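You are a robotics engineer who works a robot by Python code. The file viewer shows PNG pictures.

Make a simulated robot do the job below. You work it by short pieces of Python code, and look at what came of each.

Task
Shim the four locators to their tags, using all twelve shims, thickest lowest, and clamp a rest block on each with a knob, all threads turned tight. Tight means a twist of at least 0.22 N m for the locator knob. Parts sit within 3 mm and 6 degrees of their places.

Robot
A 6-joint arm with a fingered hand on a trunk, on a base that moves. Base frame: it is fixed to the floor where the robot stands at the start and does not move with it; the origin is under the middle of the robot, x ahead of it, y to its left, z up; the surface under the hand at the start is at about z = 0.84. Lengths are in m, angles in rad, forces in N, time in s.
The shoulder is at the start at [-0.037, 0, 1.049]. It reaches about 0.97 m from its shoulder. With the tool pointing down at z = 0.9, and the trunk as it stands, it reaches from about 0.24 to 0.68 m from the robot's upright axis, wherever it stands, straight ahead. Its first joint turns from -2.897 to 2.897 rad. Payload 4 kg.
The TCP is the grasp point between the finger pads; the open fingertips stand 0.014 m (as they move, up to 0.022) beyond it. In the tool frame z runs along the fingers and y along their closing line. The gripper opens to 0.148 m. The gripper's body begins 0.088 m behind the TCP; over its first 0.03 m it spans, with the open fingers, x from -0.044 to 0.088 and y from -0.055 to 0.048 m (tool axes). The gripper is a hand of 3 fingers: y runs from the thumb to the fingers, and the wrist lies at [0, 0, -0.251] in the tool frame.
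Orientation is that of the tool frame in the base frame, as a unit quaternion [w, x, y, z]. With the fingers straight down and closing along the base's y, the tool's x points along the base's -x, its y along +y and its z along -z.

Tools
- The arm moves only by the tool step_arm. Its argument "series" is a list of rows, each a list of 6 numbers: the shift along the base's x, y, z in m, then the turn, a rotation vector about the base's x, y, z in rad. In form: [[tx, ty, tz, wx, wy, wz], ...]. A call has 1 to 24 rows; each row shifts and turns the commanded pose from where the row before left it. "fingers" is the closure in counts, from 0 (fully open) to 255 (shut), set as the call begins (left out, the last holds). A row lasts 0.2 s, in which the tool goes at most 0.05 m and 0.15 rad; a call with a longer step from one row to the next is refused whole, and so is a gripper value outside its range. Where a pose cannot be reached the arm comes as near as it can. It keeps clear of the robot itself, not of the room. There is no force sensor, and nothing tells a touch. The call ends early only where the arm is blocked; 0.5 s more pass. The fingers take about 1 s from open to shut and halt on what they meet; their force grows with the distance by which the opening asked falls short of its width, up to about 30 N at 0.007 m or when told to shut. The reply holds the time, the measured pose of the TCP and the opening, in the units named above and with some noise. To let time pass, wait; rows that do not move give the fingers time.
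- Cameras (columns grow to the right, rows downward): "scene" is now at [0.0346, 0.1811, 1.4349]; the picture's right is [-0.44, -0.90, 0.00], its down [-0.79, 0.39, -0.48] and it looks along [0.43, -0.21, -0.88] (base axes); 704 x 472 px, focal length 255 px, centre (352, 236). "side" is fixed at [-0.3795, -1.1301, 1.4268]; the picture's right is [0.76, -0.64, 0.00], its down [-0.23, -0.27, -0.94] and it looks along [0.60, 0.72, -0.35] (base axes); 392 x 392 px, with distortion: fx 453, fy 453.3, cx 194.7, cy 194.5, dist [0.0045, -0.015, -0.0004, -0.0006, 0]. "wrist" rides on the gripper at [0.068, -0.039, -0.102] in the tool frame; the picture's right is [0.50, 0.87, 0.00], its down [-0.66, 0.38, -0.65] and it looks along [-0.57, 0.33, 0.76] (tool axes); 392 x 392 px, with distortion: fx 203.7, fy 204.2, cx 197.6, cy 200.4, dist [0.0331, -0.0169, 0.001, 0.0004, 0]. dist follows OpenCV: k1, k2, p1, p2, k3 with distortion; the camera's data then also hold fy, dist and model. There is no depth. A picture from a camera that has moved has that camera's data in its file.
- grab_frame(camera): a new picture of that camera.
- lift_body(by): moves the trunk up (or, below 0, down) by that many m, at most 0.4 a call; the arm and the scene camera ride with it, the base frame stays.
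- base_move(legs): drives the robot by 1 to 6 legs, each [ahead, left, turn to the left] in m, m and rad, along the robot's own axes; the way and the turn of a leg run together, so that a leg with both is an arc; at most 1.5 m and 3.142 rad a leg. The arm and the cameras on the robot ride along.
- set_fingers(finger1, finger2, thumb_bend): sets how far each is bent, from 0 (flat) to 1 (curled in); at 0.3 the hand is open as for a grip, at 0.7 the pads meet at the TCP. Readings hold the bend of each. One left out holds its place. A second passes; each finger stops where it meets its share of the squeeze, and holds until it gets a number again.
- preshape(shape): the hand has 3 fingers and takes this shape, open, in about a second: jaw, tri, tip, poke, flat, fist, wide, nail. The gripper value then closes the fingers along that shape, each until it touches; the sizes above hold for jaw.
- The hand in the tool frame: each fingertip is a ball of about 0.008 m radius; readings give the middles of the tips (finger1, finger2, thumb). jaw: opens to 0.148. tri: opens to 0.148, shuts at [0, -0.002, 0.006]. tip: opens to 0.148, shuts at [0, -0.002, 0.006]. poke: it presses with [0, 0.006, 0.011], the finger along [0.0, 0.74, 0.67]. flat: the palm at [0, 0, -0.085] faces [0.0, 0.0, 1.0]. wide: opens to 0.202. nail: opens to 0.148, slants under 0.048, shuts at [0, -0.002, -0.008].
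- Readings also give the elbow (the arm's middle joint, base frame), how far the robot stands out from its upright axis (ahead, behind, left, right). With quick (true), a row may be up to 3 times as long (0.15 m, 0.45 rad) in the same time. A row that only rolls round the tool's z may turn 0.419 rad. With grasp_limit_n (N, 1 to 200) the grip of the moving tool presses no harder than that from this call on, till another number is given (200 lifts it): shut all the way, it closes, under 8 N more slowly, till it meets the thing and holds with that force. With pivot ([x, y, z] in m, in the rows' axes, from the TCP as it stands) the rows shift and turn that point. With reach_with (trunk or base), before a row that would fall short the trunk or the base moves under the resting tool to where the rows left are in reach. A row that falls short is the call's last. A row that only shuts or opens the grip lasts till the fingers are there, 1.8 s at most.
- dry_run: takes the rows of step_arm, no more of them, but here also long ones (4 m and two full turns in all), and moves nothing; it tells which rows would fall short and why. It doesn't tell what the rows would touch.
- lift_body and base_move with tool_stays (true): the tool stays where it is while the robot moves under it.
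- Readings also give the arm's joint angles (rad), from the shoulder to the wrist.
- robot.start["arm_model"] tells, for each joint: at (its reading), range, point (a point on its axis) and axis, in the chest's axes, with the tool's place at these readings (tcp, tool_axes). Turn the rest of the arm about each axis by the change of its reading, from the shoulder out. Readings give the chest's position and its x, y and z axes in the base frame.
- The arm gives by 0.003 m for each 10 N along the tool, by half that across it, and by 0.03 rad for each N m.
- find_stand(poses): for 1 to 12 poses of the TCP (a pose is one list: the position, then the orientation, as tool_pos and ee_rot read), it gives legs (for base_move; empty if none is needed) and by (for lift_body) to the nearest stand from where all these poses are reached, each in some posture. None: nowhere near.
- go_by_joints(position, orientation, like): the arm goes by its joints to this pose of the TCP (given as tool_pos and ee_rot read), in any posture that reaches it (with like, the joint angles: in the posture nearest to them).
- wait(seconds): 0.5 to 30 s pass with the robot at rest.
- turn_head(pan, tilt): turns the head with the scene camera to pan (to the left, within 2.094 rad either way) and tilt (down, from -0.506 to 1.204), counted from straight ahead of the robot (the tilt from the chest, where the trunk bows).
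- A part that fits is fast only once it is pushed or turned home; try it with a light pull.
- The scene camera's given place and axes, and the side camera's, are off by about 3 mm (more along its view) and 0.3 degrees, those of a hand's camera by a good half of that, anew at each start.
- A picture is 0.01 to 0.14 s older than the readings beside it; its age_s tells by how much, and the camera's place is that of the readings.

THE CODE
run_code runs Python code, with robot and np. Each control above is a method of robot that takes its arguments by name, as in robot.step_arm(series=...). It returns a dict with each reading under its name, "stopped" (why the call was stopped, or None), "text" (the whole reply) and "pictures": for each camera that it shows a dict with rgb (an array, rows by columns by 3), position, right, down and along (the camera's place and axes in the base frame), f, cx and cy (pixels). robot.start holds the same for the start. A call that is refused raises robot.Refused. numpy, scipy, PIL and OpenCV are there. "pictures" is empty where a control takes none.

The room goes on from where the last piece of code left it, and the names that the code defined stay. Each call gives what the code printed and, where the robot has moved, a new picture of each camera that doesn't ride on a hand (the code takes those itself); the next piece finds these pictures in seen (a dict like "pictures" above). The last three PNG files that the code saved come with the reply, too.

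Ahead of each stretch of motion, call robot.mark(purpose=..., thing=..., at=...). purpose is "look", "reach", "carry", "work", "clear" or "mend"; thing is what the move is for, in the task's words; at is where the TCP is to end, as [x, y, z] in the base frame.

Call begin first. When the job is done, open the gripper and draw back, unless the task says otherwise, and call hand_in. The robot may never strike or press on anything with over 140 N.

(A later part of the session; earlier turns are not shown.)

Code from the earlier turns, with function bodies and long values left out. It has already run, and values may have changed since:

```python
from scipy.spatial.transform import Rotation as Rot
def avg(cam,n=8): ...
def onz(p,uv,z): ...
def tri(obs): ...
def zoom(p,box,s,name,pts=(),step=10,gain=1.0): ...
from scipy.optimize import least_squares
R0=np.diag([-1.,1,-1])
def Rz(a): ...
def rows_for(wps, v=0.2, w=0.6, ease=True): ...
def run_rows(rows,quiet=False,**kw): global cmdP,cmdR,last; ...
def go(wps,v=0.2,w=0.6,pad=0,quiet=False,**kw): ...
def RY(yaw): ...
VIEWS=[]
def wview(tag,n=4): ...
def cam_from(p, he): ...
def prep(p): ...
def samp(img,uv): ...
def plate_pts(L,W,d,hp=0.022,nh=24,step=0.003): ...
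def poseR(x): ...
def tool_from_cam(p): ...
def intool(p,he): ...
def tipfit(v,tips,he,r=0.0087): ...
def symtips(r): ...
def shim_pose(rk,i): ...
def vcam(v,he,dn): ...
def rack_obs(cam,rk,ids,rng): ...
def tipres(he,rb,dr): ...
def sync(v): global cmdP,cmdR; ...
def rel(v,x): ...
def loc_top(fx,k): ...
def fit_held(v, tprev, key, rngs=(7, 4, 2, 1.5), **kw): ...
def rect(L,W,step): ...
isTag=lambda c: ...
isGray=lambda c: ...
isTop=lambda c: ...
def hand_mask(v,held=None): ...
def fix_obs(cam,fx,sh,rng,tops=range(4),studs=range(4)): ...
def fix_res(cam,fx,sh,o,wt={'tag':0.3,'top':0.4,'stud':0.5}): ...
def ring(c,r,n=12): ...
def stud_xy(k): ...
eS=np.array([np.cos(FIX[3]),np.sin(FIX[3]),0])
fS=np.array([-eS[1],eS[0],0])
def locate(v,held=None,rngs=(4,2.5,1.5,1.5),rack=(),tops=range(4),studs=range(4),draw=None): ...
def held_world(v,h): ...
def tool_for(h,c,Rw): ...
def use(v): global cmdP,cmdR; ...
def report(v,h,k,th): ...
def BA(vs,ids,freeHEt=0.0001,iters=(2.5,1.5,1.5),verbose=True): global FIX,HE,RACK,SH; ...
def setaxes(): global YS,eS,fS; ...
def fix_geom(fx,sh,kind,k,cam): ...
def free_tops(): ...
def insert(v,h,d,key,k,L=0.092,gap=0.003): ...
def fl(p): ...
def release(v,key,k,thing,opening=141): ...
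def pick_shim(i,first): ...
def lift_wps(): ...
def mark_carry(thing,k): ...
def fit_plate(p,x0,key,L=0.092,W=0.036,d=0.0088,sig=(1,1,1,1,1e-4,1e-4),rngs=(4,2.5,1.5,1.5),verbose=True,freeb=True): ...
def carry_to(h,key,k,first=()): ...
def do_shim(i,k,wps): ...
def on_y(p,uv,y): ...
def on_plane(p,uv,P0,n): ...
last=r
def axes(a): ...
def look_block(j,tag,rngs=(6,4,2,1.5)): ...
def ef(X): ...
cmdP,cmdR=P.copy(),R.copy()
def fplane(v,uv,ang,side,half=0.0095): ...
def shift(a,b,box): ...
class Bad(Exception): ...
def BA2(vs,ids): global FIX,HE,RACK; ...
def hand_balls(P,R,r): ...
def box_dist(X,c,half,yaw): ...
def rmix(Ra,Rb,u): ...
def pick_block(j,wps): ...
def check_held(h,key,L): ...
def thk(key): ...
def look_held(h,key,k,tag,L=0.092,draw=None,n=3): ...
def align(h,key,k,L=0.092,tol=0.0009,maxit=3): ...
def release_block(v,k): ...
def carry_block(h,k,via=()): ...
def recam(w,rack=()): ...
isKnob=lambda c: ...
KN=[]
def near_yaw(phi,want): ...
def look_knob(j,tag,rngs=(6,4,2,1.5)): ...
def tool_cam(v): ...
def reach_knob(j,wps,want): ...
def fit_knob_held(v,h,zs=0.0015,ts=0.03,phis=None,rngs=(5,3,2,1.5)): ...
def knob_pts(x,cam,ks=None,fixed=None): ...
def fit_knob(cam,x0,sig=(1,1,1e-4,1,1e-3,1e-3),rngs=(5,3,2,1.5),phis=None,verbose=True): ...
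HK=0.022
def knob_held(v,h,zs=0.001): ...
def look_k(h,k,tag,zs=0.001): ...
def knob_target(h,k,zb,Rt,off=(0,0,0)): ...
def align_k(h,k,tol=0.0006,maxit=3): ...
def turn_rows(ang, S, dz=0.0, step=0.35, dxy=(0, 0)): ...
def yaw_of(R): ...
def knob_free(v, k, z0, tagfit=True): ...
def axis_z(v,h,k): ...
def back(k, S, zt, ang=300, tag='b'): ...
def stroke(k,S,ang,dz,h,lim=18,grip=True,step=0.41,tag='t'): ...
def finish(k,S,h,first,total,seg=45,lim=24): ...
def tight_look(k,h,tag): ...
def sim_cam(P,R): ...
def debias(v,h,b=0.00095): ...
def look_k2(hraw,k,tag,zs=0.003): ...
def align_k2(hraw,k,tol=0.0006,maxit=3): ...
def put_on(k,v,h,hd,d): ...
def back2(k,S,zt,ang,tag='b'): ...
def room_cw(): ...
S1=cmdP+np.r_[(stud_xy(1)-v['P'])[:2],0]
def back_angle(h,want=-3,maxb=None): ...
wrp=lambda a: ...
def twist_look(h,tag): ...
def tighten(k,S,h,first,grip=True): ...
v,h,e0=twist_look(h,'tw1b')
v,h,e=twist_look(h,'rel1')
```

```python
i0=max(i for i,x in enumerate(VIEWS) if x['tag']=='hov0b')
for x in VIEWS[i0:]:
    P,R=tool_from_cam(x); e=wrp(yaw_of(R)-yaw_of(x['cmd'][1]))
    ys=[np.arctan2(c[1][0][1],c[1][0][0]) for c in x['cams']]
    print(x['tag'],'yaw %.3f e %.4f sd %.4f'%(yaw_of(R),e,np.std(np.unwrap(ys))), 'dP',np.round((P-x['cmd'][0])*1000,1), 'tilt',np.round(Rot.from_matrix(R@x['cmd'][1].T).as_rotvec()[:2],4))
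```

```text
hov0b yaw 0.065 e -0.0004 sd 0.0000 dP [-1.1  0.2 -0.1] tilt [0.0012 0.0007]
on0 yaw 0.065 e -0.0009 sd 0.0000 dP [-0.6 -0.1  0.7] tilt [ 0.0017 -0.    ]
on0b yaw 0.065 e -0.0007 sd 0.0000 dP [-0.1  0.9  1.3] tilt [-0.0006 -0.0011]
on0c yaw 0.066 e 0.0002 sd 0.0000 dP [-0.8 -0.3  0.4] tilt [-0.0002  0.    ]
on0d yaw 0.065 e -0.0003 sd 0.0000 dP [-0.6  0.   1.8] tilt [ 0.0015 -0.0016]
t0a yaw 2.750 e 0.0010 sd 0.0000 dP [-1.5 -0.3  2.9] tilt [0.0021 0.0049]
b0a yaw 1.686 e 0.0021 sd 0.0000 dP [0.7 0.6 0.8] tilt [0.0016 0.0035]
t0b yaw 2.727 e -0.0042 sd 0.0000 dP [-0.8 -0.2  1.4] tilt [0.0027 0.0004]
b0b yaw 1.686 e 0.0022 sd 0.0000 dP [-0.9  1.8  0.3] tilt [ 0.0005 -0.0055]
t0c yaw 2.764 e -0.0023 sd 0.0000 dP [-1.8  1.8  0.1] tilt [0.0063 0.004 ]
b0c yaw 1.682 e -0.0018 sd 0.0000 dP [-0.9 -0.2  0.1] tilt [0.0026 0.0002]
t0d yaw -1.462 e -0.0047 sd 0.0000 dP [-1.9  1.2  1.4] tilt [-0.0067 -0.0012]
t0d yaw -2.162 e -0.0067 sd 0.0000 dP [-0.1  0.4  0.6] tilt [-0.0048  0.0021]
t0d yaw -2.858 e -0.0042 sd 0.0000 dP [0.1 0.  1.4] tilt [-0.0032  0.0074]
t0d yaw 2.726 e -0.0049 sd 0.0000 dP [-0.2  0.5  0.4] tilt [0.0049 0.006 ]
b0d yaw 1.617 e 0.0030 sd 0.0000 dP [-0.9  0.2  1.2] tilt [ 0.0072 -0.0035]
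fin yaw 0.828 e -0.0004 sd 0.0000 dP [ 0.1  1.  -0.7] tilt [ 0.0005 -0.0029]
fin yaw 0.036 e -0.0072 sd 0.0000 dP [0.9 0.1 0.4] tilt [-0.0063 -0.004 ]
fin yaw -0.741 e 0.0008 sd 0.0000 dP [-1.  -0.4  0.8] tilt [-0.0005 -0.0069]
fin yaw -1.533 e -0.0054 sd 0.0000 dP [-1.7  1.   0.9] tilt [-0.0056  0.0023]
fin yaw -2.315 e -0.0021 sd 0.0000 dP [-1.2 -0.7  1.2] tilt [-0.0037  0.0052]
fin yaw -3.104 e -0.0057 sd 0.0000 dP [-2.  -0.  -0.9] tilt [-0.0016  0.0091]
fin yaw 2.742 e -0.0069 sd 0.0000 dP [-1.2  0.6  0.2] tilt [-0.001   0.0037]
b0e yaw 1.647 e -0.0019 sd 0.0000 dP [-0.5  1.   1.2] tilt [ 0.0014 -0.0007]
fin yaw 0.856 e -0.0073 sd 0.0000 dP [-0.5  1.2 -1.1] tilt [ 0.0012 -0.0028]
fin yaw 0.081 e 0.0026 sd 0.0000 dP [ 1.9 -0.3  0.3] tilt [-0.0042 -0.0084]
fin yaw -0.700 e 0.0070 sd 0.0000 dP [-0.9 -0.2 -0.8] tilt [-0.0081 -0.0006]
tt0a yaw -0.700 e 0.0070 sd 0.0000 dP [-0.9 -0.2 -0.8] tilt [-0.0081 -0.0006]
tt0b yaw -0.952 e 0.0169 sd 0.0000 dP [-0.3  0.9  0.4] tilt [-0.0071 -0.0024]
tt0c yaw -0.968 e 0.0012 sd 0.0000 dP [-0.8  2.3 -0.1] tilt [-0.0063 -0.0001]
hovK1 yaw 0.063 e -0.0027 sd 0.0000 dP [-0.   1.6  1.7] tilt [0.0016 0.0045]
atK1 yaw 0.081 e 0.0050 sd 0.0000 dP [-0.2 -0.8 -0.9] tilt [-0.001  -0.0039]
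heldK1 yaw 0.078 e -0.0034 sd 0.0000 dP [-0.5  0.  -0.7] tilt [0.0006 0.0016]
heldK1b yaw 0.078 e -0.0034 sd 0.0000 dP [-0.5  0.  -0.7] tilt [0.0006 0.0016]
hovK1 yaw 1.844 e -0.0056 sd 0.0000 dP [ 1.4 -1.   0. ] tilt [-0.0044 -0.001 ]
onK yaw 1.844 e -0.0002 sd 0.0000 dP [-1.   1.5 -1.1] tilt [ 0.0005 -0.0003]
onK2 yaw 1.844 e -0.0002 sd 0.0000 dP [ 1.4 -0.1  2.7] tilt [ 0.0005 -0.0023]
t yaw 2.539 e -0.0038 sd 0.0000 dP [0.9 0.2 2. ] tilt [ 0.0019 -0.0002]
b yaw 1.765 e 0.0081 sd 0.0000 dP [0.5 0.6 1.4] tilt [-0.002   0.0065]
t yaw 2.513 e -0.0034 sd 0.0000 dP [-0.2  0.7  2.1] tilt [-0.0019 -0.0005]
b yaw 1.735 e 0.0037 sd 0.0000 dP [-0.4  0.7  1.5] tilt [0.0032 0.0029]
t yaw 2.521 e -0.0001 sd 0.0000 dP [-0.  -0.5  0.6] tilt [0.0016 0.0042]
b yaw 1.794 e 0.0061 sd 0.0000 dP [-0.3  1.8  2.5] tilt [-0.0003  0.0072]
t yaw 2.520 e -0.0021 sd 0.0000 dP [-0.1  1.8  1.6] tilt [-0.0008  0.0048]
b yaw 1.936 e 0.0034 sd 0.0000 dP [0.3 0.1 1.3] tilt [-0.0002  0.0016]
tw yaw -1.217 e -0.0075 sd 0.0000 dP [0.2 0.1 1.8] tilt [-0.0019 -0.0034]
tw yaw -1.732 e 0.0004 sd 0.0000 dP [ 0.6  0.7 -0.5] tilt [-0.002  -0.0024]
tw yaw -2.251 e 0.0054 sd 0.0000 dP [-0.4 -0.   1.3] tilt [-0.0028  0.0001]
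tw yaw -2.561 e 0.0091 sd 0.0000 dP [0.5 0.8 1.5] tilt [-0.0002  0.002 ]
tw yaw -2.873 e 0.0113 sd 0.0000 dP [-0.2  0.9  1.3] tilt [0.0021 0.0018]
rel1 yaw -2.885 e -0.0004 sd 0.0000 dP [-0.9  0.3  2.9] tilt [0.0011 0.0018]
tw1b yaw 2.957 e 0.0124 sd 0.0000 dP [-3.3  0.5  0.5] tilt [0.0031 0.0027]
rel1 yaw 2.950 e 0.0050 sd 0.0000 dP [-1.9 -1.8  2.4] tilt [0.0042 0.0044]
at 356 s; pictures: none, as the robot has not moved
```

```python
robot.mark(purpose='work',thing='tighten the knob on the 15 mm locator',at=fl(cmdP))
b=np.degrees(h[3])+12+120
want=S1[:2]-(Rz(yaw_of(cmdR)+np.radians(b))@np.array([0,0.001,0]))[:2]; nat=S1[:2]+(Rz(np.radians(b))@(cmdP-S1))[:2]
run_rows(turn_rows(np.radians(b),S1,dz=0.0,step=0.41,dxy=want-nat)+[[0.]*6],quiet=True,fingers=174)
v=wview('b1x',3); h=knob_free(v,1,0.9743); print(h,(v['P']-cmdP)*1000)
if np.linalg.norm(h[:2]-[0,0.001])>0.003: raise Bad('off centre')
run_rows([[0,0,-0.0007,0,0,0]]+turn_rows(-np.radians(24),S1,step=0.14)+[[0.]*6],quiet=True,fingers=255,grasp_limit_n=40)
v,h,e0=twist_look(h,'tw1c')
if e0<0.016 and h[3]<np.radians(8):
    run_rows(turn_rows(-np.radians(14),S1,step=0.13)+[[0.]*6],quiet=True); v,h,e0=twist_look(h,'tw1c')
zoom(v,(120,70,280,240),6,'w.png',v['pp'])
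```

```text
knob [0.0011 0.0019 0.0011] phi -11.9 tilt [-0.0004  0.0004] hole 36 rim 72 good 95 mad 0.39
[ 0.0011  0.0019  0.0011 -0.2084 -0.0004  0.0004] [ 0.0426 -1.0765  0.3725]
knob [0.0009 0.0028 0.0027] phi 9.0 tilt [0.004  0.0071] hole 36 rim 61 good 82 mad 0.40
   lag 9.0 world phi 14.3 yaw-cmd 0.0129 q7 0.080
at 361 s; pictures: scene, side, w.png
```

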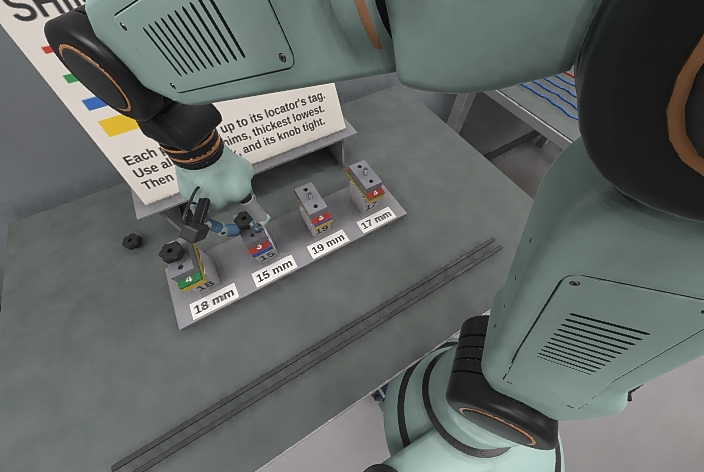

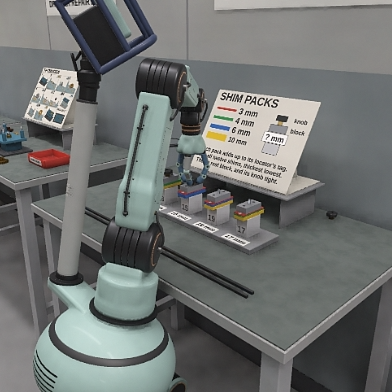

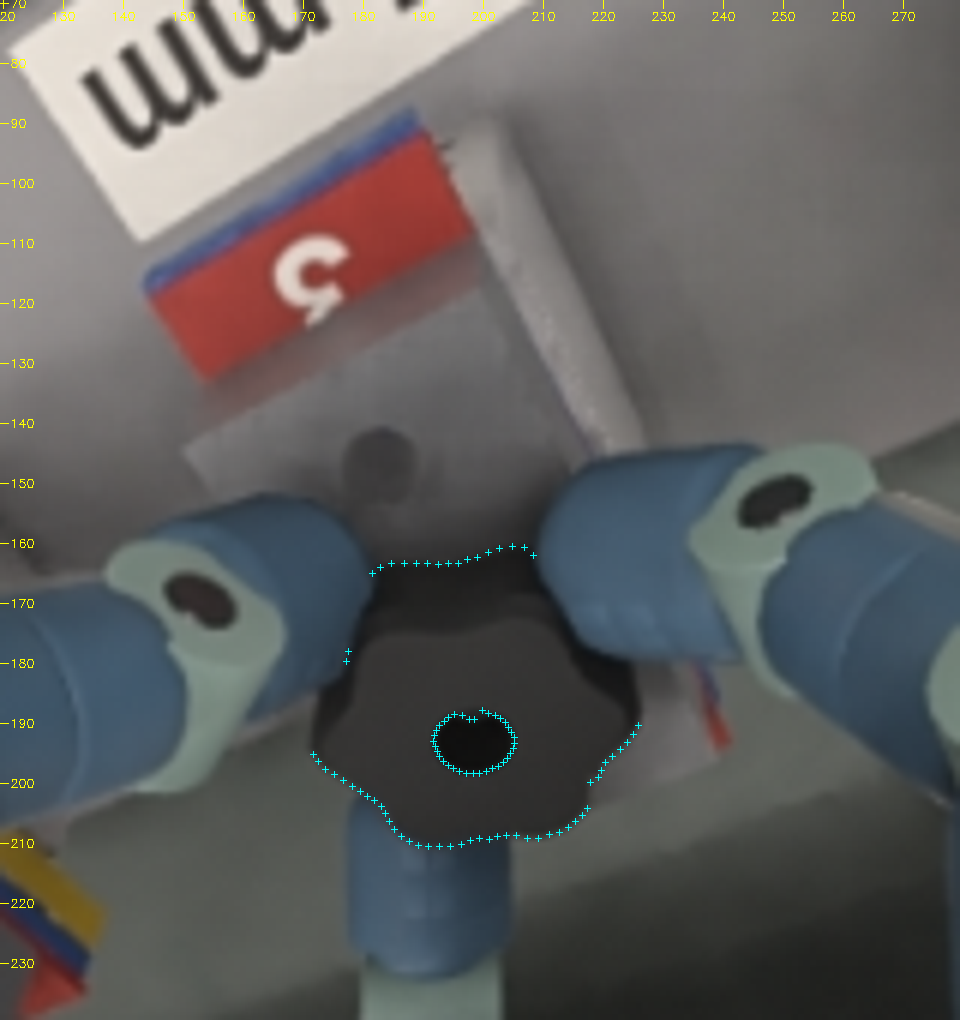

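```python
run_rows(turn_rows(-np.radians(16),S1,step=0.14)+[[0.]*6],quiet=True); v,h,e0=twist_look(h,'tw1d')
zoom(v,(120,70,280,240),6,'w.png',v['pp'])
robot.mark(purpose='clear',thing='knob on the 15 mm locator',at=fl(cmdP))
run_rows([[0.]*6],quiet=True,fingers=158)
v,h,e=twist_look(h,'rel1c'); print('spring back',e0-e,'-> N m',(e0-e)/0.03)
locate(v,(h,0.036,HK),tops=[],studs=[]); print('axis z',axis_z(v,h,1))
print(yaw_of(cmdR),last['joint angles'])
```

```text
knob [0.0005 0.0032 0.0027] phi 12.8 tilt [0.0036 0.0078] hole 35 rim 60 good 71 mad 0.52
   lag 12.8 world phi 2.6 yaw-cmd 0.0208 q7 0.356
knob [0.0002 0.0022 0.0019] phi 14.7 tilt [0.0024 0.0047] hole 36 rim 72 good 97 mad 0.30
   lag 14.7 world phi 3.4 yaw-cmd -0.0001 q7 0.372
spring back 0.02088982559033381 -> N m 0.6963275196777937
locate dn [ 0.9925 -0.635  -0.1672 -0.0164 -0.026   2.0139] [('tag', 0, 7), ('tag', 1, 62), ('tag', 2, 26)] mad 0.17
axis z (np.float64(0.04065505779430889), np.float64(0.0002834275051836085))
-1.2455265117503445 [-0.66, 0.0, 0.0, 1.758, -0.141, 1.206, 0.372]
at 364 s; pictures: scene, side, w.png
```

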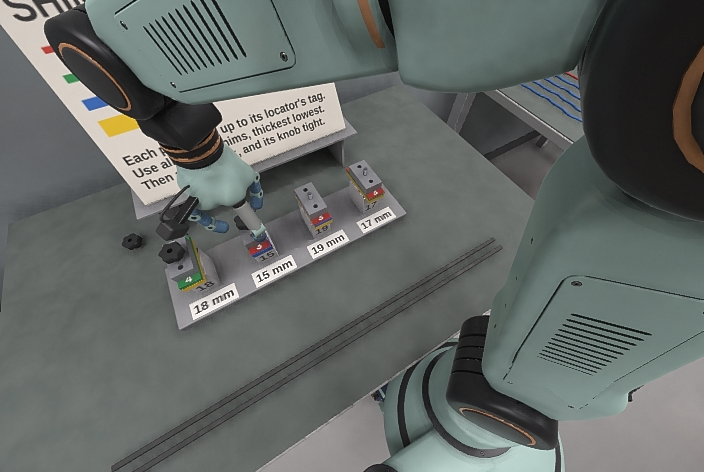

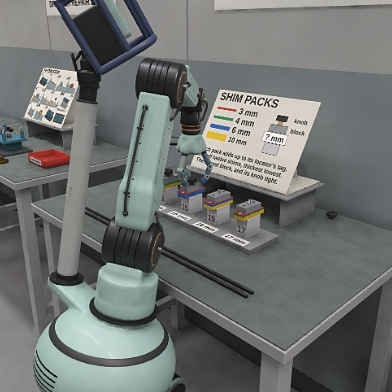

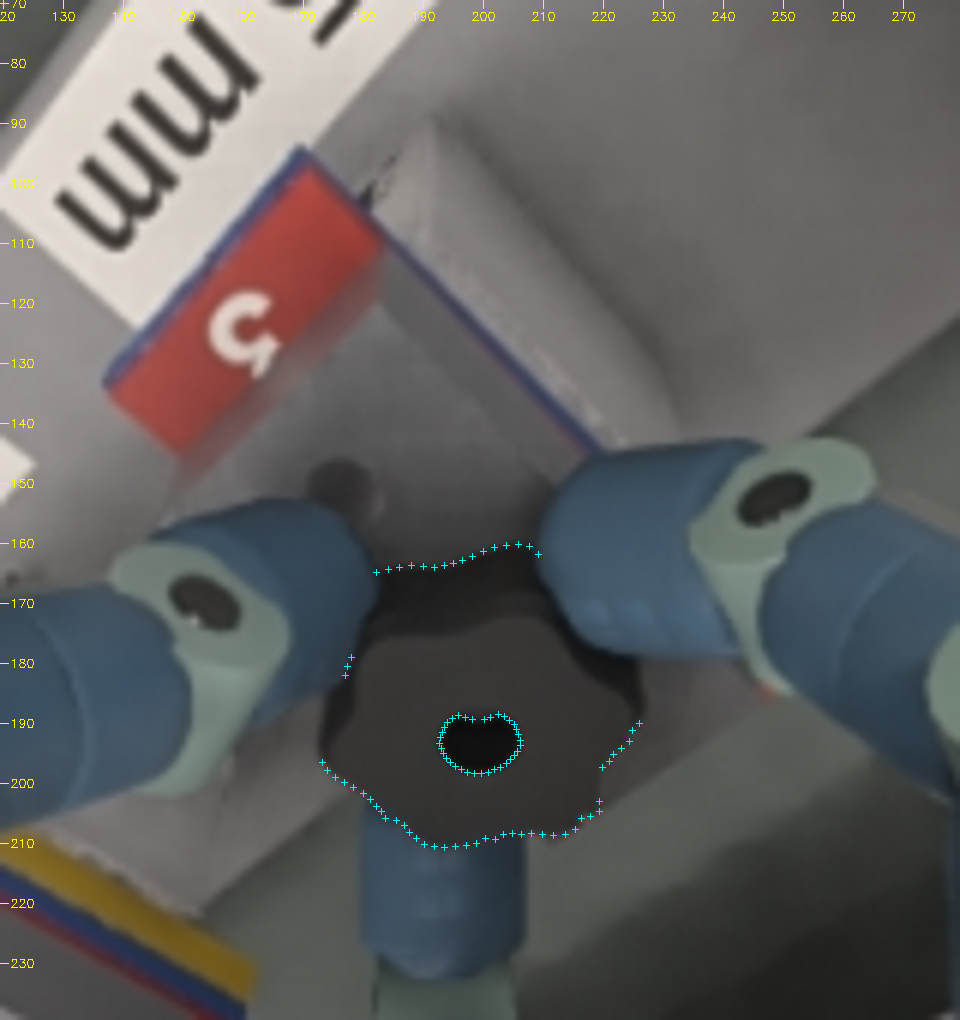

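```python
ps=avg('scene',4); w=[x for x in VIEWS if x['tag']=='hov0b'][-1]
zoom(ps,(90,150,210,270),8,'a.png'); zoom(w,(90,180,230,320),7,'b.png')
pd=avg('side',6); zoom(pd,(170,70,370,270),5,'c.png')
```

```text
at 364 s; pictures: a.png, b.png, c.png
```

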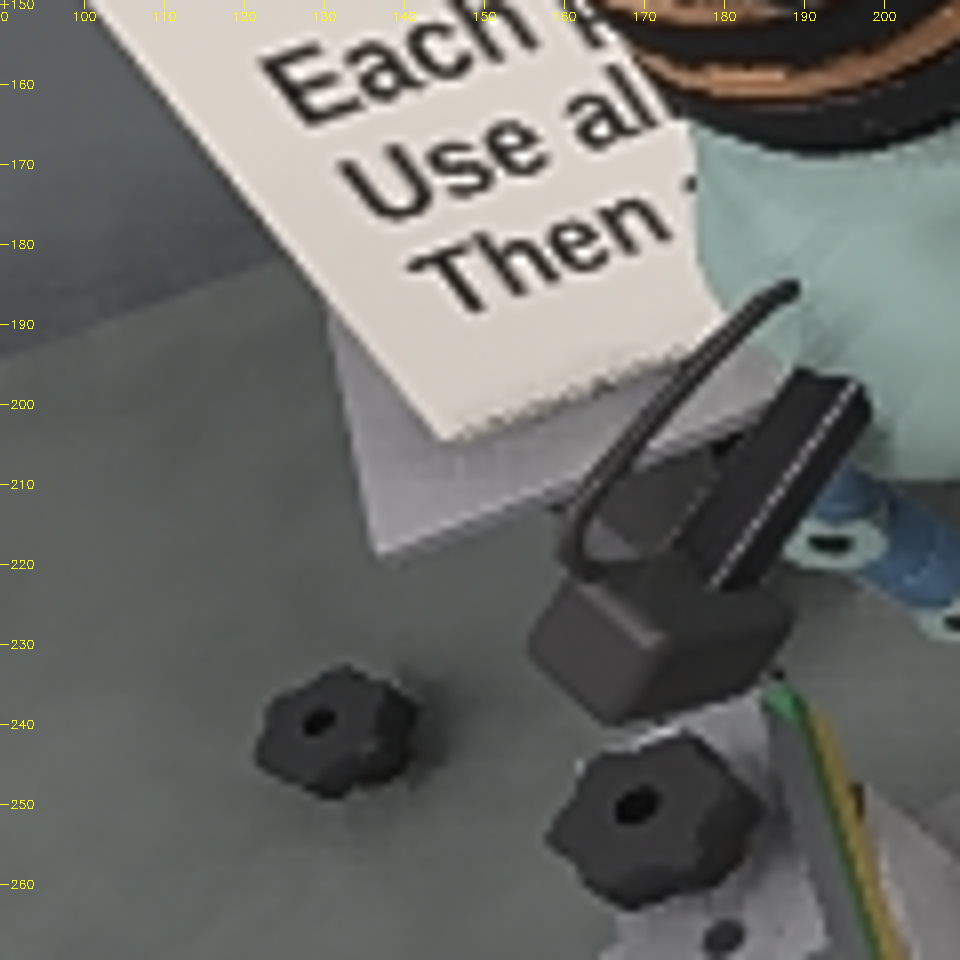

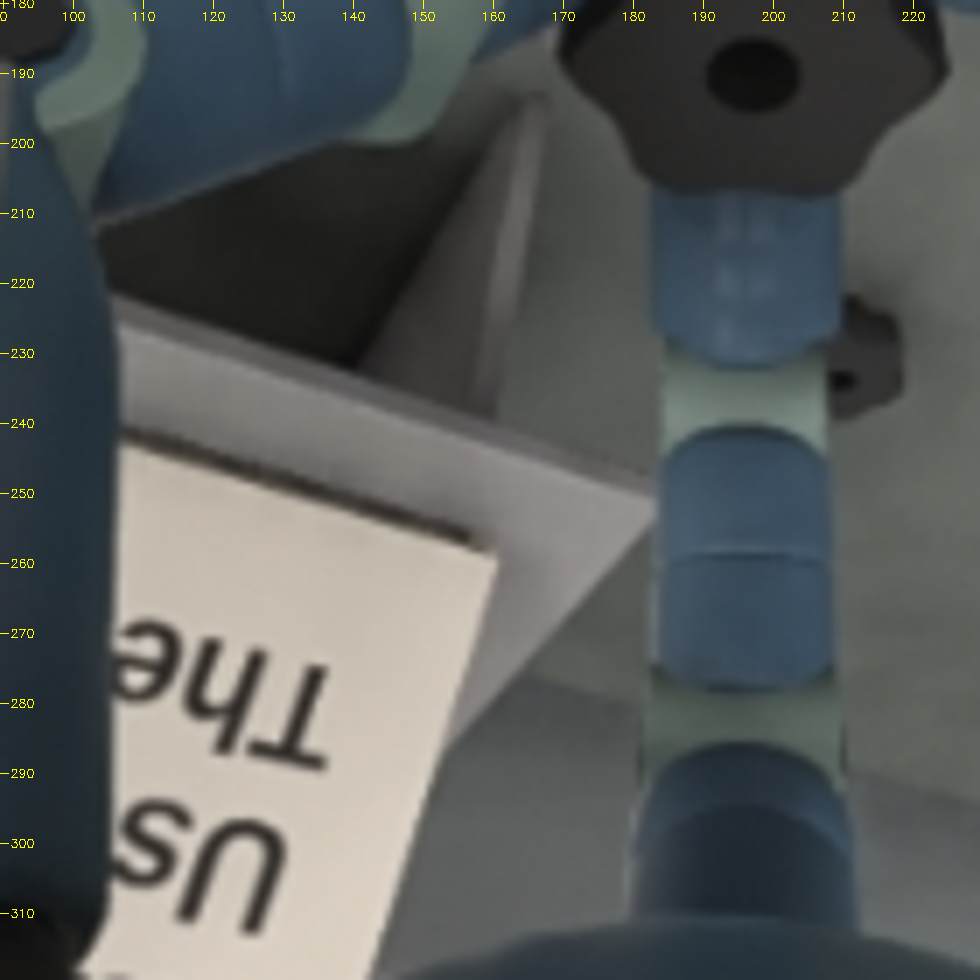

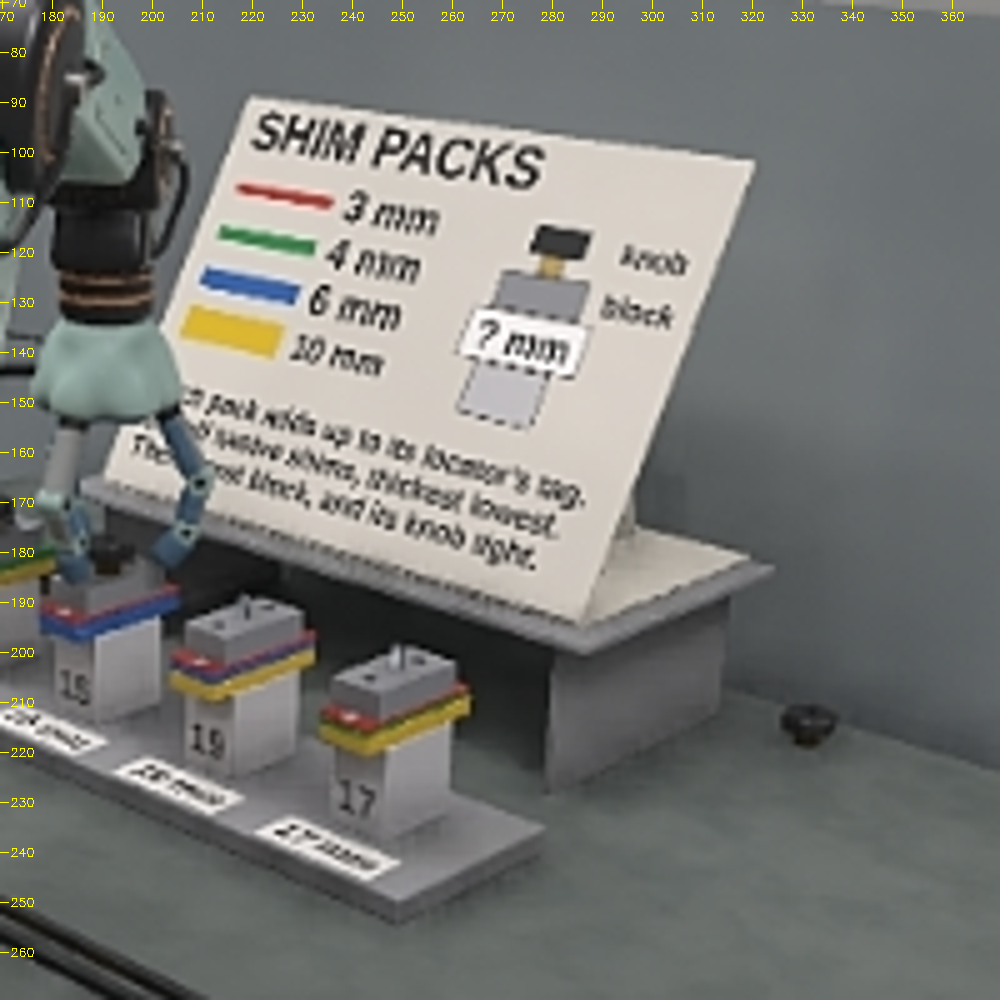

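```python
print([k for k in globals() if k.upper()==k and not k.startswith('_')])
print('shelf L',tri([(ps,(136.2,218.2)),(w['cam'],(184,252.5))]))
print('sign BL',tri([(ps,(144.8,204.5)),(w['cam'],(160.5,259))]),tri([(ps,(144.8,204.5)),(pd,(189.5,165.5))]))
print('knob2',onz(ps,(129.3,239.5),0.8616),'k0',onz(ps,(168.9,250.2),0.9743),stud_xy(0))
zoom(ps,(300,0,470,170),6,'a.png'); zoom(pd,(260,150,360,240),10,'c.png')
```

```text
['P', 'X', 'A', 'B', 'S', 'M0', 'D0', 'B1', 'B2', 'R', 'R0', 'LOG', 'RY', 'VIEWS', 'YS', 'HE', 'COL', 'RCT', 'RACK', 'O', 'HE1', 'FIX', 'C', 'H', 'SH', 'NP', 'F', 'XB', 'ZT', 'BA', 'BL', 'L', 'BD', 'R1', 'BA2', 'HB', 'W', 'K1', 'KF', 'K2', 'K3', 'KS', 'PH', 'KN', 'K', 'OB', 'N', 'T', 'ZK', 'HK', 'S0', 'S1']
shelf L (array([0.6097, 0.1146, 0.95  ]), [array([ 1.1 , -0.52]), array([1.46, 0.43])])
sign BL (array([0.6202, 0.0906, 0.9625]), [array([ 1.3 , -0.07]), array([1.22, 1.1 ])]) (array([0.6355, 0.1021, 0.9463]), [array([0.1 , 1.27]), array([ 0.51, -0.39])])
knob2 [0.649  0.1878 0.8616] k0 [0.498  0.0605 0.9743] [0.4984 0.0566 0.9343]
at 364 s; pictures: a.png, c.png
```

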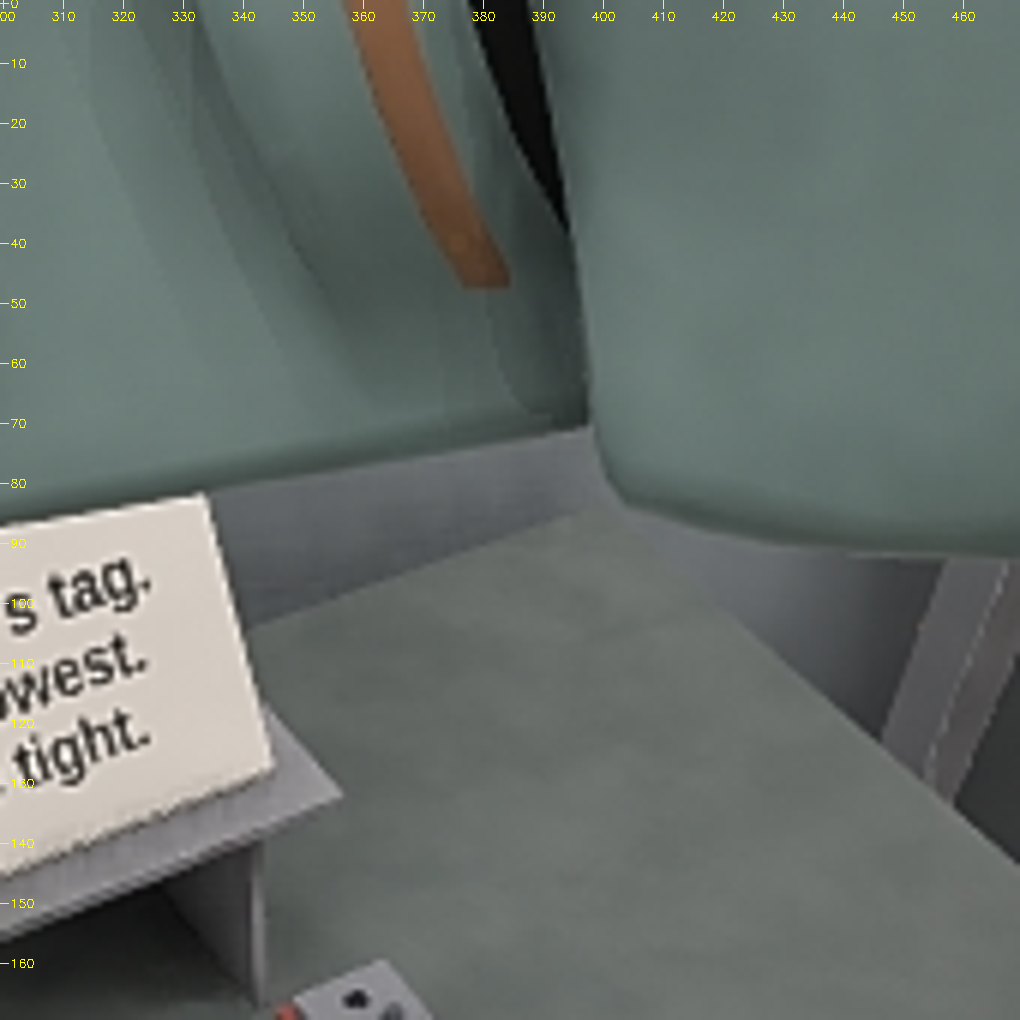

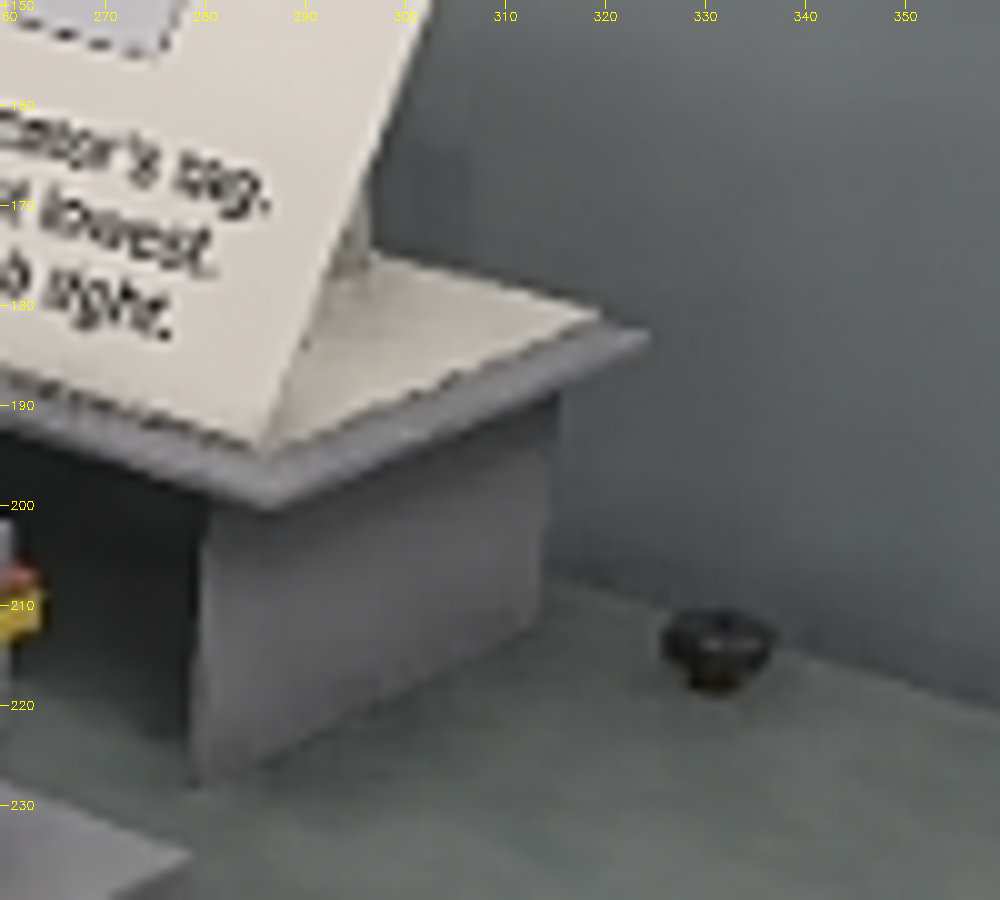

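```python
from scipy.spatial import cKDTree
def quad(a,b,c,step=0.004):
    a,b,c=map(np.array,(a,b,c)); n=int(np.linalg.norm(b-a)/step)+2; m=int(np.linalg.norm(c-a)/step)+2
    return (a+np.linspace(0,1,n)[:,None,None]*(b-a)+np.linspace(0,1,m)[None,:,None]*(c-a)).reshape(-1,3)
OBS={'shelf':np.r_[quad((0.64,-0.347,0.95),(0.611,0.114,0.95),(0.85,-0.334,0.95)),quad((0.64,-0.347,0.941),(0.611,0.114,0.941),(0.85,-0.334,0.941))],
 'sign':quad((0.658,-0.327,0.95),(0.631,0.099,0.95),(0.812,-0.317,1.215)),
 'legs':np.r_[quad((0.655,-0.312,0.84),(0.83,-0.301,0.84),(0.655,-0.312,0.945)),quad((0.63,0.08,0.84),(0.805,0.091,0.84),(0.63,0.08,0.945))],
 'wall':quad((0.912,-0.7,0.84),(0.912,0.4,0.84),(0.912,-0.7,1.4),0.008)}
loc=[]
for k in range(4):
    c=stud_xy(k)
    loc+= [quad(c-eS*0.045-fS*0.018+[0,0,z],c+eS*0.045-fS*0.018+[0,0,z],c-eS*0.045+fS*0.018+[0,0,z]) for z in (0,-0.03,-0.06)]
    loc+= [quad(c-eS*0.033-fS*0.018+[0,0,0.018],c+eS*0.033-fS*0.018+[0,0,0.018],c-eS*0.033+fS*0.018+[0,0,0.018])]
OBS['loc']=np.concatenate(loc)
def knob_cloud(k):
    a=np.linspace(0,2*np.pi,24); return np.concatenate([stud_xy(k)+np.c_[r*np.cos(a),r*np.sin(a),0*a+z] for r in (0.006,0.012,0.0175) for z in (0.028,0.04)])
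OBS['knobs']=np.r_[knob_cloud(0),knob_cloud(1)]
TREES={k:cKDTree(x) for k,x in OBS.items()}
def hand_model(P,R,r,held=False):
    B=hand_balls(P,R,r); rad=np.tile(np.r_[np.linspace(0.008,0.01,6),np.full(6,0.011),np.full(6,0.012)],3); names=['finger']*len(B)
    a=np.linspace(0,2*np.pi,24,endpoint=False); ex=[]
    for z,rr in ((-0.095,0.04),(-0.11,0.04),(-0.13,0.03)):
        for t in a: ex.append((np.array([rr*np.cos(t),rr*np.sin(t),z]),0.009,'palm'))
    for z,rr in ((-0.15,0.034),(-0.17,0.034),(-0.2,0.04),(-0.251,0.05)): ex.append((np.array([0,0,z]),rr,'wrist'))
    ex+= [(np.array([0.074,-0.043,-0.11]),0.024,'cam'),(np.array([0.05,-0.029,-0.135]),0.018,'cam')]
    if held: ex+=[(np.array([0,0,0.005]),0.018,'held')]
    B=np.r_[B,[P+R@e[0] for e in ex]]; rad=np.r_[rad,[e[1] for e in ex]]; names+= [e[2] for e in ex]
    W=P+R@np.array([0,0,-0.251]); Sh=np.array([0.131,-0.30,0.95]); u=Sh-W; u[2]=0; u/=np.linalg.norm(u); u=u*np.cos(0.15)+np.array([0,0,np.sin(0.15)])*0
    F=np.array([W+u*s for s in (0.04,0.08,0.12,0.16,0.2)]); B=np.r_[B,F]; rad=np.r_[rad,[0.052]*5]; names+=['forearm']*5
    return B,rad,names
def clearance(rows,r,held=False,P=None,R=None,skip=(),sub=2):
    P=cmdP.copy() if P is None else P.copy(); R=cmdR.copy() if R is None else R.copy(); best={}
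    for i,row in enumerate(rows):
        for s in range(sub):
            P=P+np.array(row[:3])/sub; R=Rot.from_rotvec(np.array(row[3:])/sub).as_matrix()@R
            B,rad,names=hand_model(P,R,r,held)
            for k,t in TREES.items():
                if k in skip: continue
                dd=t.query(B)[0]-rad; j=dd.argmin()
                if k not in best or dd[j]<best[k][0]: best[k]=(round(float(dd[j]),4),i,names[j])
            zb=(B[:,2]-rad).min()-0.84
            if 'bench' not in best or zb<best['bench'][0]: best['bench']=(round(float(zb),4),i)
    return best
def lean(dirdeg,deg):
    # wrist leans toward the horizontal direction dirdeg
    u=np.array([np.cos(np.radians(dirdeg)),np.sin(np.radians(dirdeg)),0]); return Rot.from_rotvec(np.cross([0,0,1],u)*np.radians(deg)).as_matrix()
use(v)
yaw=near_yaw(KN[2][3],-1.3); g=KN[2][:3]
for dr,dg in ((185,6),(185,8),(185,10),(185,12),(200,8)):
    Rg=lean(dr,dg)@RY(yaw)
    wps=[(cmdP+[0,0,0.03],cmdR,0.12),(np.array([0.515,0.03,1.012]),rmix(cmdR,Rg,0.3)),(np.array([0.53,0.125,1.005]),rmix(cmdR,Rg,0.6)),(np.array([0.575,0.19,0.95]),Rg),(g+[-0.022,0.008,0.04],Rg,0.16),(g+[-0.005,0,0.028],Rg,0.08)]
    rows=rows_for(wps+[(g,Rg,0.1)],v=0.2,w=0.7)
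    print(dr,dg,len(rows),robot.dry_run(series=rows)['text'].split('\n')[0][:150]); print('   ',clearance(rows,0.034))
```

```text
true-cmd [-0.3736 -0.524   1.4393] [ 0.0035 -0.0053  0.0019]
185 6 14 every row is in reach
    {'shelf': (0.0117, 12, 'finger'), 'sign': (0.0333, 13, 'palm'), 'legs': (0.044, 13, 'finger'), 'wall': (0.217, 13, 'finger'), 'loc': (0.0175, 0, 'finger'), 'knobs': (0.0077, 0, 'finger'), 'bench': (0.0041, 13)}
185 8 14 every row is in reach
    {'shelf': (0.0114, 12, 'finger'), 'sign': (0.0331, 13, 'palm'), 'legs': (0.044, 13, 'finger'), 'wall': (0.2186, 13, 'finger'), 'loc': (0.0175, 0, 'finger'), 'knobs': (0.0077, 0, 'finger'), 'bench': (0.003, 13)}
185 10 14 every row is in reach
    {'shelf': (0.0112, 12, 'finger'), 'sign': (0.033, 13, 'palm'), 'legs': (0.0439, 13, 'finger'), 'wall': (0.2203, 13, 'finger'), 'loc': (0.0175, 0, 'finger'), 'knobs': (0.0077, 0, 'finger'), 'bench': (0.0018, 13)}
185 12 14 every row is in reach
    {'shelf': (0.011, 12, 'finger'), 'sign': (0.033, 13, 'palm'), 'legs': (0.0439, 13, 'finger'), 'wall': (0.2221, 13, 'finger'), 'loc': (0.0175, 0, 'finger'), 'knobs': (0.0077, 0, 'finger'), 'bench': (0.0007, 13)}
200 8 14 every row is in reach
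    {'shelf': (0.0104, 12, 'finger'), 'sign': (0.0294, 13, 'palm'), 'legs': (0.0424, 13, 'finger'), 'wall': (0.2182, 13, 'finger'), 'loc': (0.0175, 0, 'finger'), 'knobs': (0.0077, 0, 'finger'), 'bench': (0.003, 13)}
at 364 s; pictures: scene, side
```

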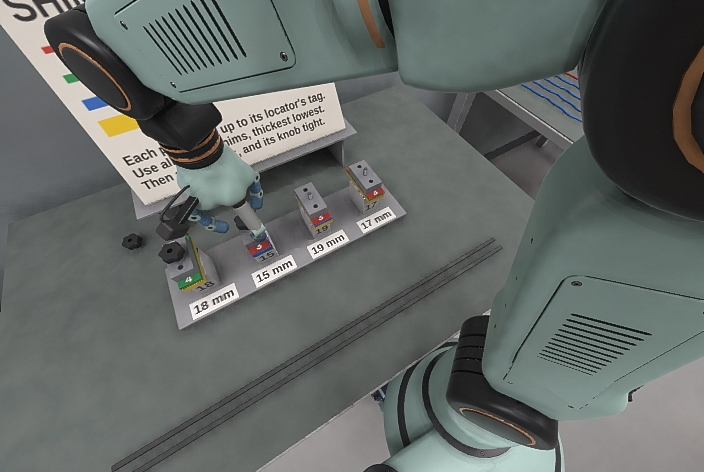

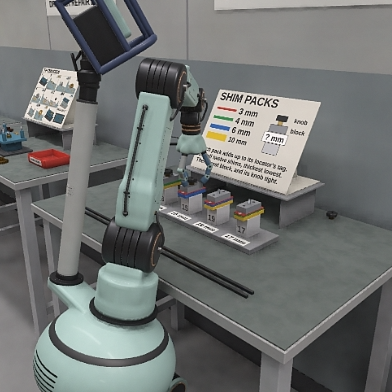

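```python
for dr,dg in ((185,0),(185,2),(185,3),(185,4)):
    Rg=lean(dr,dg)@RY(yaw)
    wps=[(cmdP+[0,0,0.03],cmdR,0.12),(np.array([0.515,0.03,1.012]),rmix(cmdR,Rg,0.3)),(np.array([0.53,0.125,1.005]),rmix(cmdR,Rg,0.6)),(np.array([0.575,0.19,0.95]),Rg),(g+[-0.022,0.008,0.04],Rg,0.16),(g+[-0.005,0,0.028],Rg,0.08)]
    rows=rows_for(wps+[(g,Rg,0.1)],v=0.2,w=0.7)
    print(dr,dg,len(rows),robot.dry_run(series=rows)['text'].split('\n')[0][:200])
```

```text
185 0 14 would fall short: row 12 (row 12: the arm is stretched; short by 0.016 m and 0.0 rad; the last pose is in reach with the trunk moved by 0.05 m; with reach_with the robot looks for a place from which t
185 2 14 every row is in reach
185 3 14 every row is in reach
185 4 14 every row is in reach
at 364 s; pictures: scene, side
```

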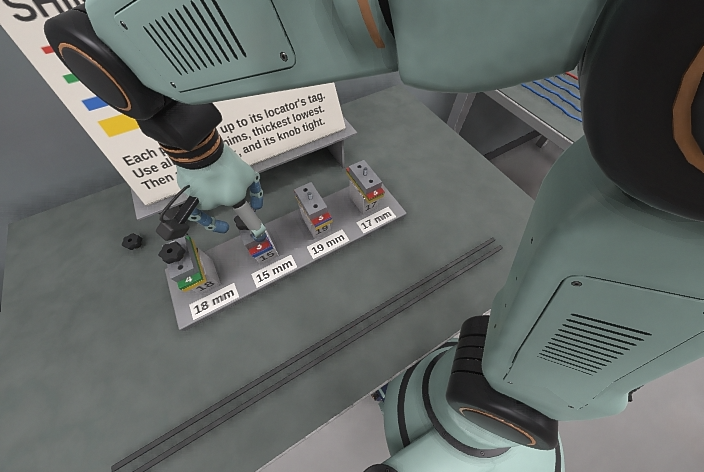

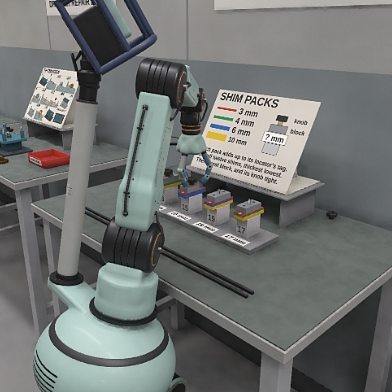

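```python
L2=lean(185,5); Rg=L2@RY(yaw)
robot.mark(purpose='reach',thing='third knob',at=fl(g))
wps=[(cmdP+[0,0,0.03],cmdR,0.12),(np.array([0.515,0.03,1.012]),rmix(cmdR,Rg,0.3)),(np.array([0.53,0.125,1.005]),rmix(cmdR,Rg,0.6)),(np.array([0.575,0.19,0.95]),Rg),(g+[-0.022,0.010,0.04],Rg,0.16),(g+[-0.003,0.003,0.027],Rg,0.08)]
run_rows(rows_for(wps,v=0.2,w=0.7)+[[0.]*6],fingers=162)
if last['stopped']: raise Bad('stopped')
v,x=look_knob(2,'hovK2'); KN[2]=x
zoom(v,(0,0,392,330),3,'w.png',v['pp'],step=20)
print((v['P']-cmdP)*1000)
```

```text
t 366.7 p [0.6469 0.1855 0.8887] rv [ 0.0562 -0.0714 -1.3514] w 0.0531 stop None | err [1.2344 0.0662 0.1096] 
   tips [[0.0298, 0.0171, 0.006], [-0.03, 0.0169, 0.0059], [0.0002, -0.0346, 0.0054]] q [-0.834, 0.934, 0.0, 0.463, -0.222, 1.543, 0.599]
knob [0.65   0.1852 0.8616] phi -19.5 tilt [0.0001 0.0001] hole 36 rim 77 good 100 mad 0.42
[ 0.5012  0.6753 -0.0896]
at 367 s; pictures: scene, side, w.png
```

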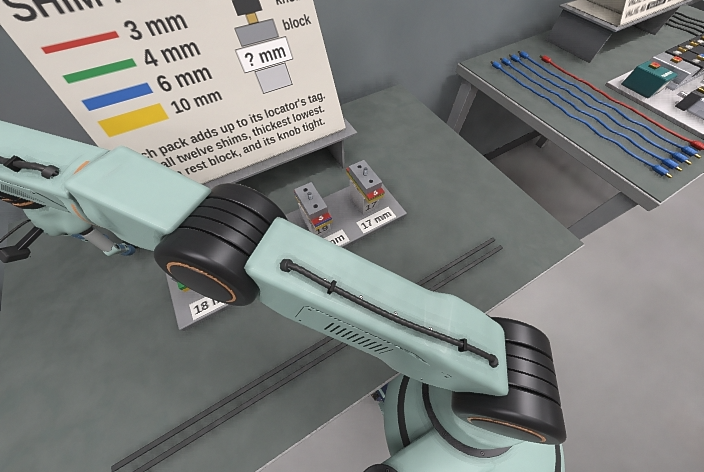

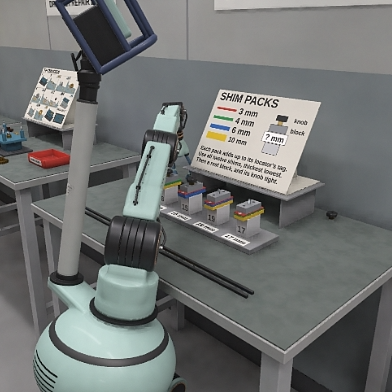

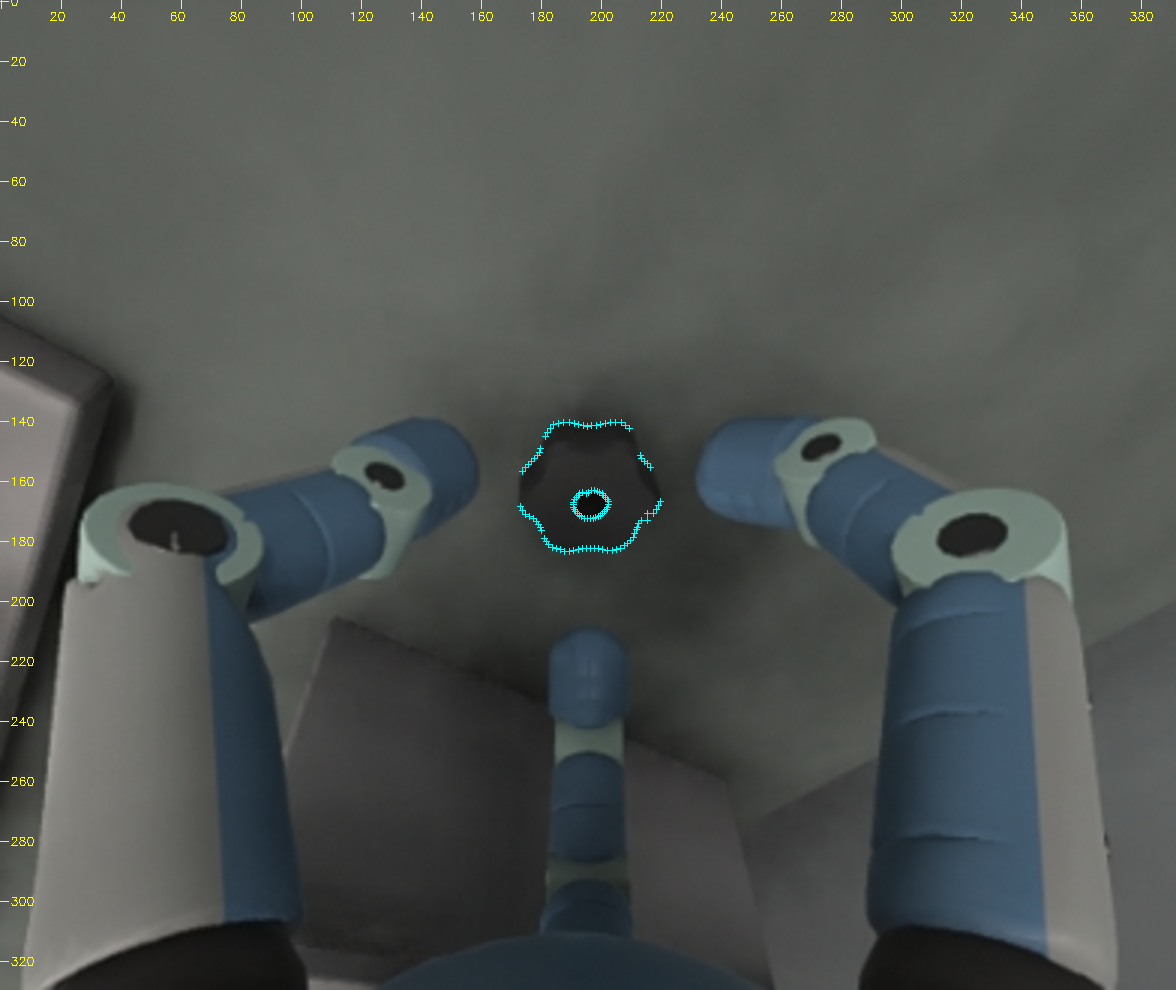

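```python
use(v); yaw=near_yaw(x[3]+np.radians(1.5),yaw); Rg=L2@RY(yaw)
def grasp_tcp(x,Rg,depth=0.0058):
    # ball plane's middle at `depth` under the knob's top
    return x[:3]-[0,0,depth]-Rg@np.array([0,0.0008,0.0058])
gT=grasp_tcp(x,Rg,0.0052)
go([(gT+[0,0,0.010],Rg,0.06),(gT,Rg,0.035)],pad=1,quiet=True)
v,x=look_knob(2,'atK2'); t=rel(v,x)[0]; print('in tool',t*1000,'want',(Rg.T@(x[:3]-grasp_tcp(x,Rg)))*1000); use(v)
corr=grasp_tcp(x,cmdR)-cmdP; print('corr',corr*1000)
def h_from(v,x):
    A=v['R']@R0; M=A.T@poseR(x)
    f=lambda y:Rot.from_matrix(poseR(np.r_[0,0,0,y]).T@M).as_rotvec()
    y=least_squares(f,[np.arctan2(M[1,0],M[0,0]),0,0]).x
    k=np.round(y[0]/(np.pi/3)); M=M@Rz(-k*np.pi/3); y=least_squares(f,[y[0]-k*np.pi/3,0,0]).x
    return np.r_[A.T@(x[:3]-v['P']),y]
h=h_from(v,x); print(h)
```

```text
true-cmd [ 0.5012  0.6753 -0.0896] [-0.0056  0.0027 -0.001 ]
knob [0.6501 0.1857 0.8617] phi -19.7 tilt [0.0001 0.0001] hole 36 rim 58 good 82 mad 0.44
in tool [-0.6116  1.57    1.0224] want [-0.062   1.3017  0.0221]
  true-cmd [-0.3681  0.9444  0.4013] [-0.0003 -0.0006 -0.0019]
corr [ 0.4589 -0.4736 -0.9671]
[ 0.0006  0.0016 -0.001  -0.0281 -0.0875  0.0088]
at 368 s; pictures: scene, side
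```

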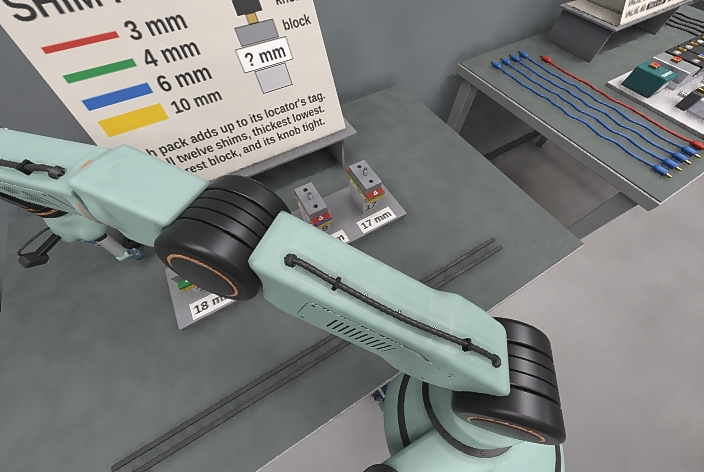

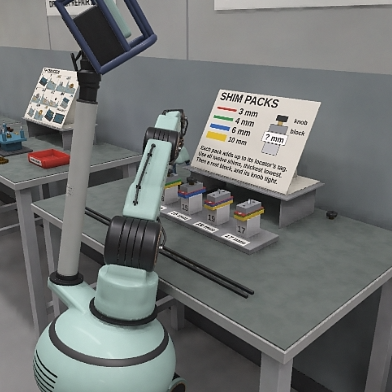

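```python
run_rows([[0.]*6],quiet=True,fingers=235,grasp_limit_n=18)
robot.mark(purpose='carry',thing='third knob to the 19 mm locator',at=fl(stud_xy(2)+[0,0,0.044]))
go([(cmdP+[0,0,0.012],cmdR,0.06),(cmdP+[-0.022,0.006,0.038],cmdR,0.12)],quiet=True)
v=wview('heldK2',5); hand_mask(v); v['P'],v['R']=tool_from_cam(v)
hh,pp,nh=fit_knob_held(v,h+[0,0,0.002,0,0,0],zs=0.003,ts=0.06); hd=debias(v,hh); print(hd,last['fingertips'])
zoom(v,(120,100,280,250),6,'w.png',pp)
```

```text
knob [-0.0001  0.0015  0.0007] phi -5.9 tilt [-0.0731 -0.0075] hole 36 rim 62 good 89 mad 0.39
[-0.0006  0.0012  0.0015 -0.1035 -0.0731 -0.0075] [[0.0195, 0.0115, 0.0049], [-0.0192, 0.0124, 0.0049], [-0.0003, -0.0203, 0.0048]]
at 370 s; pictures: scene, side, w.png
```

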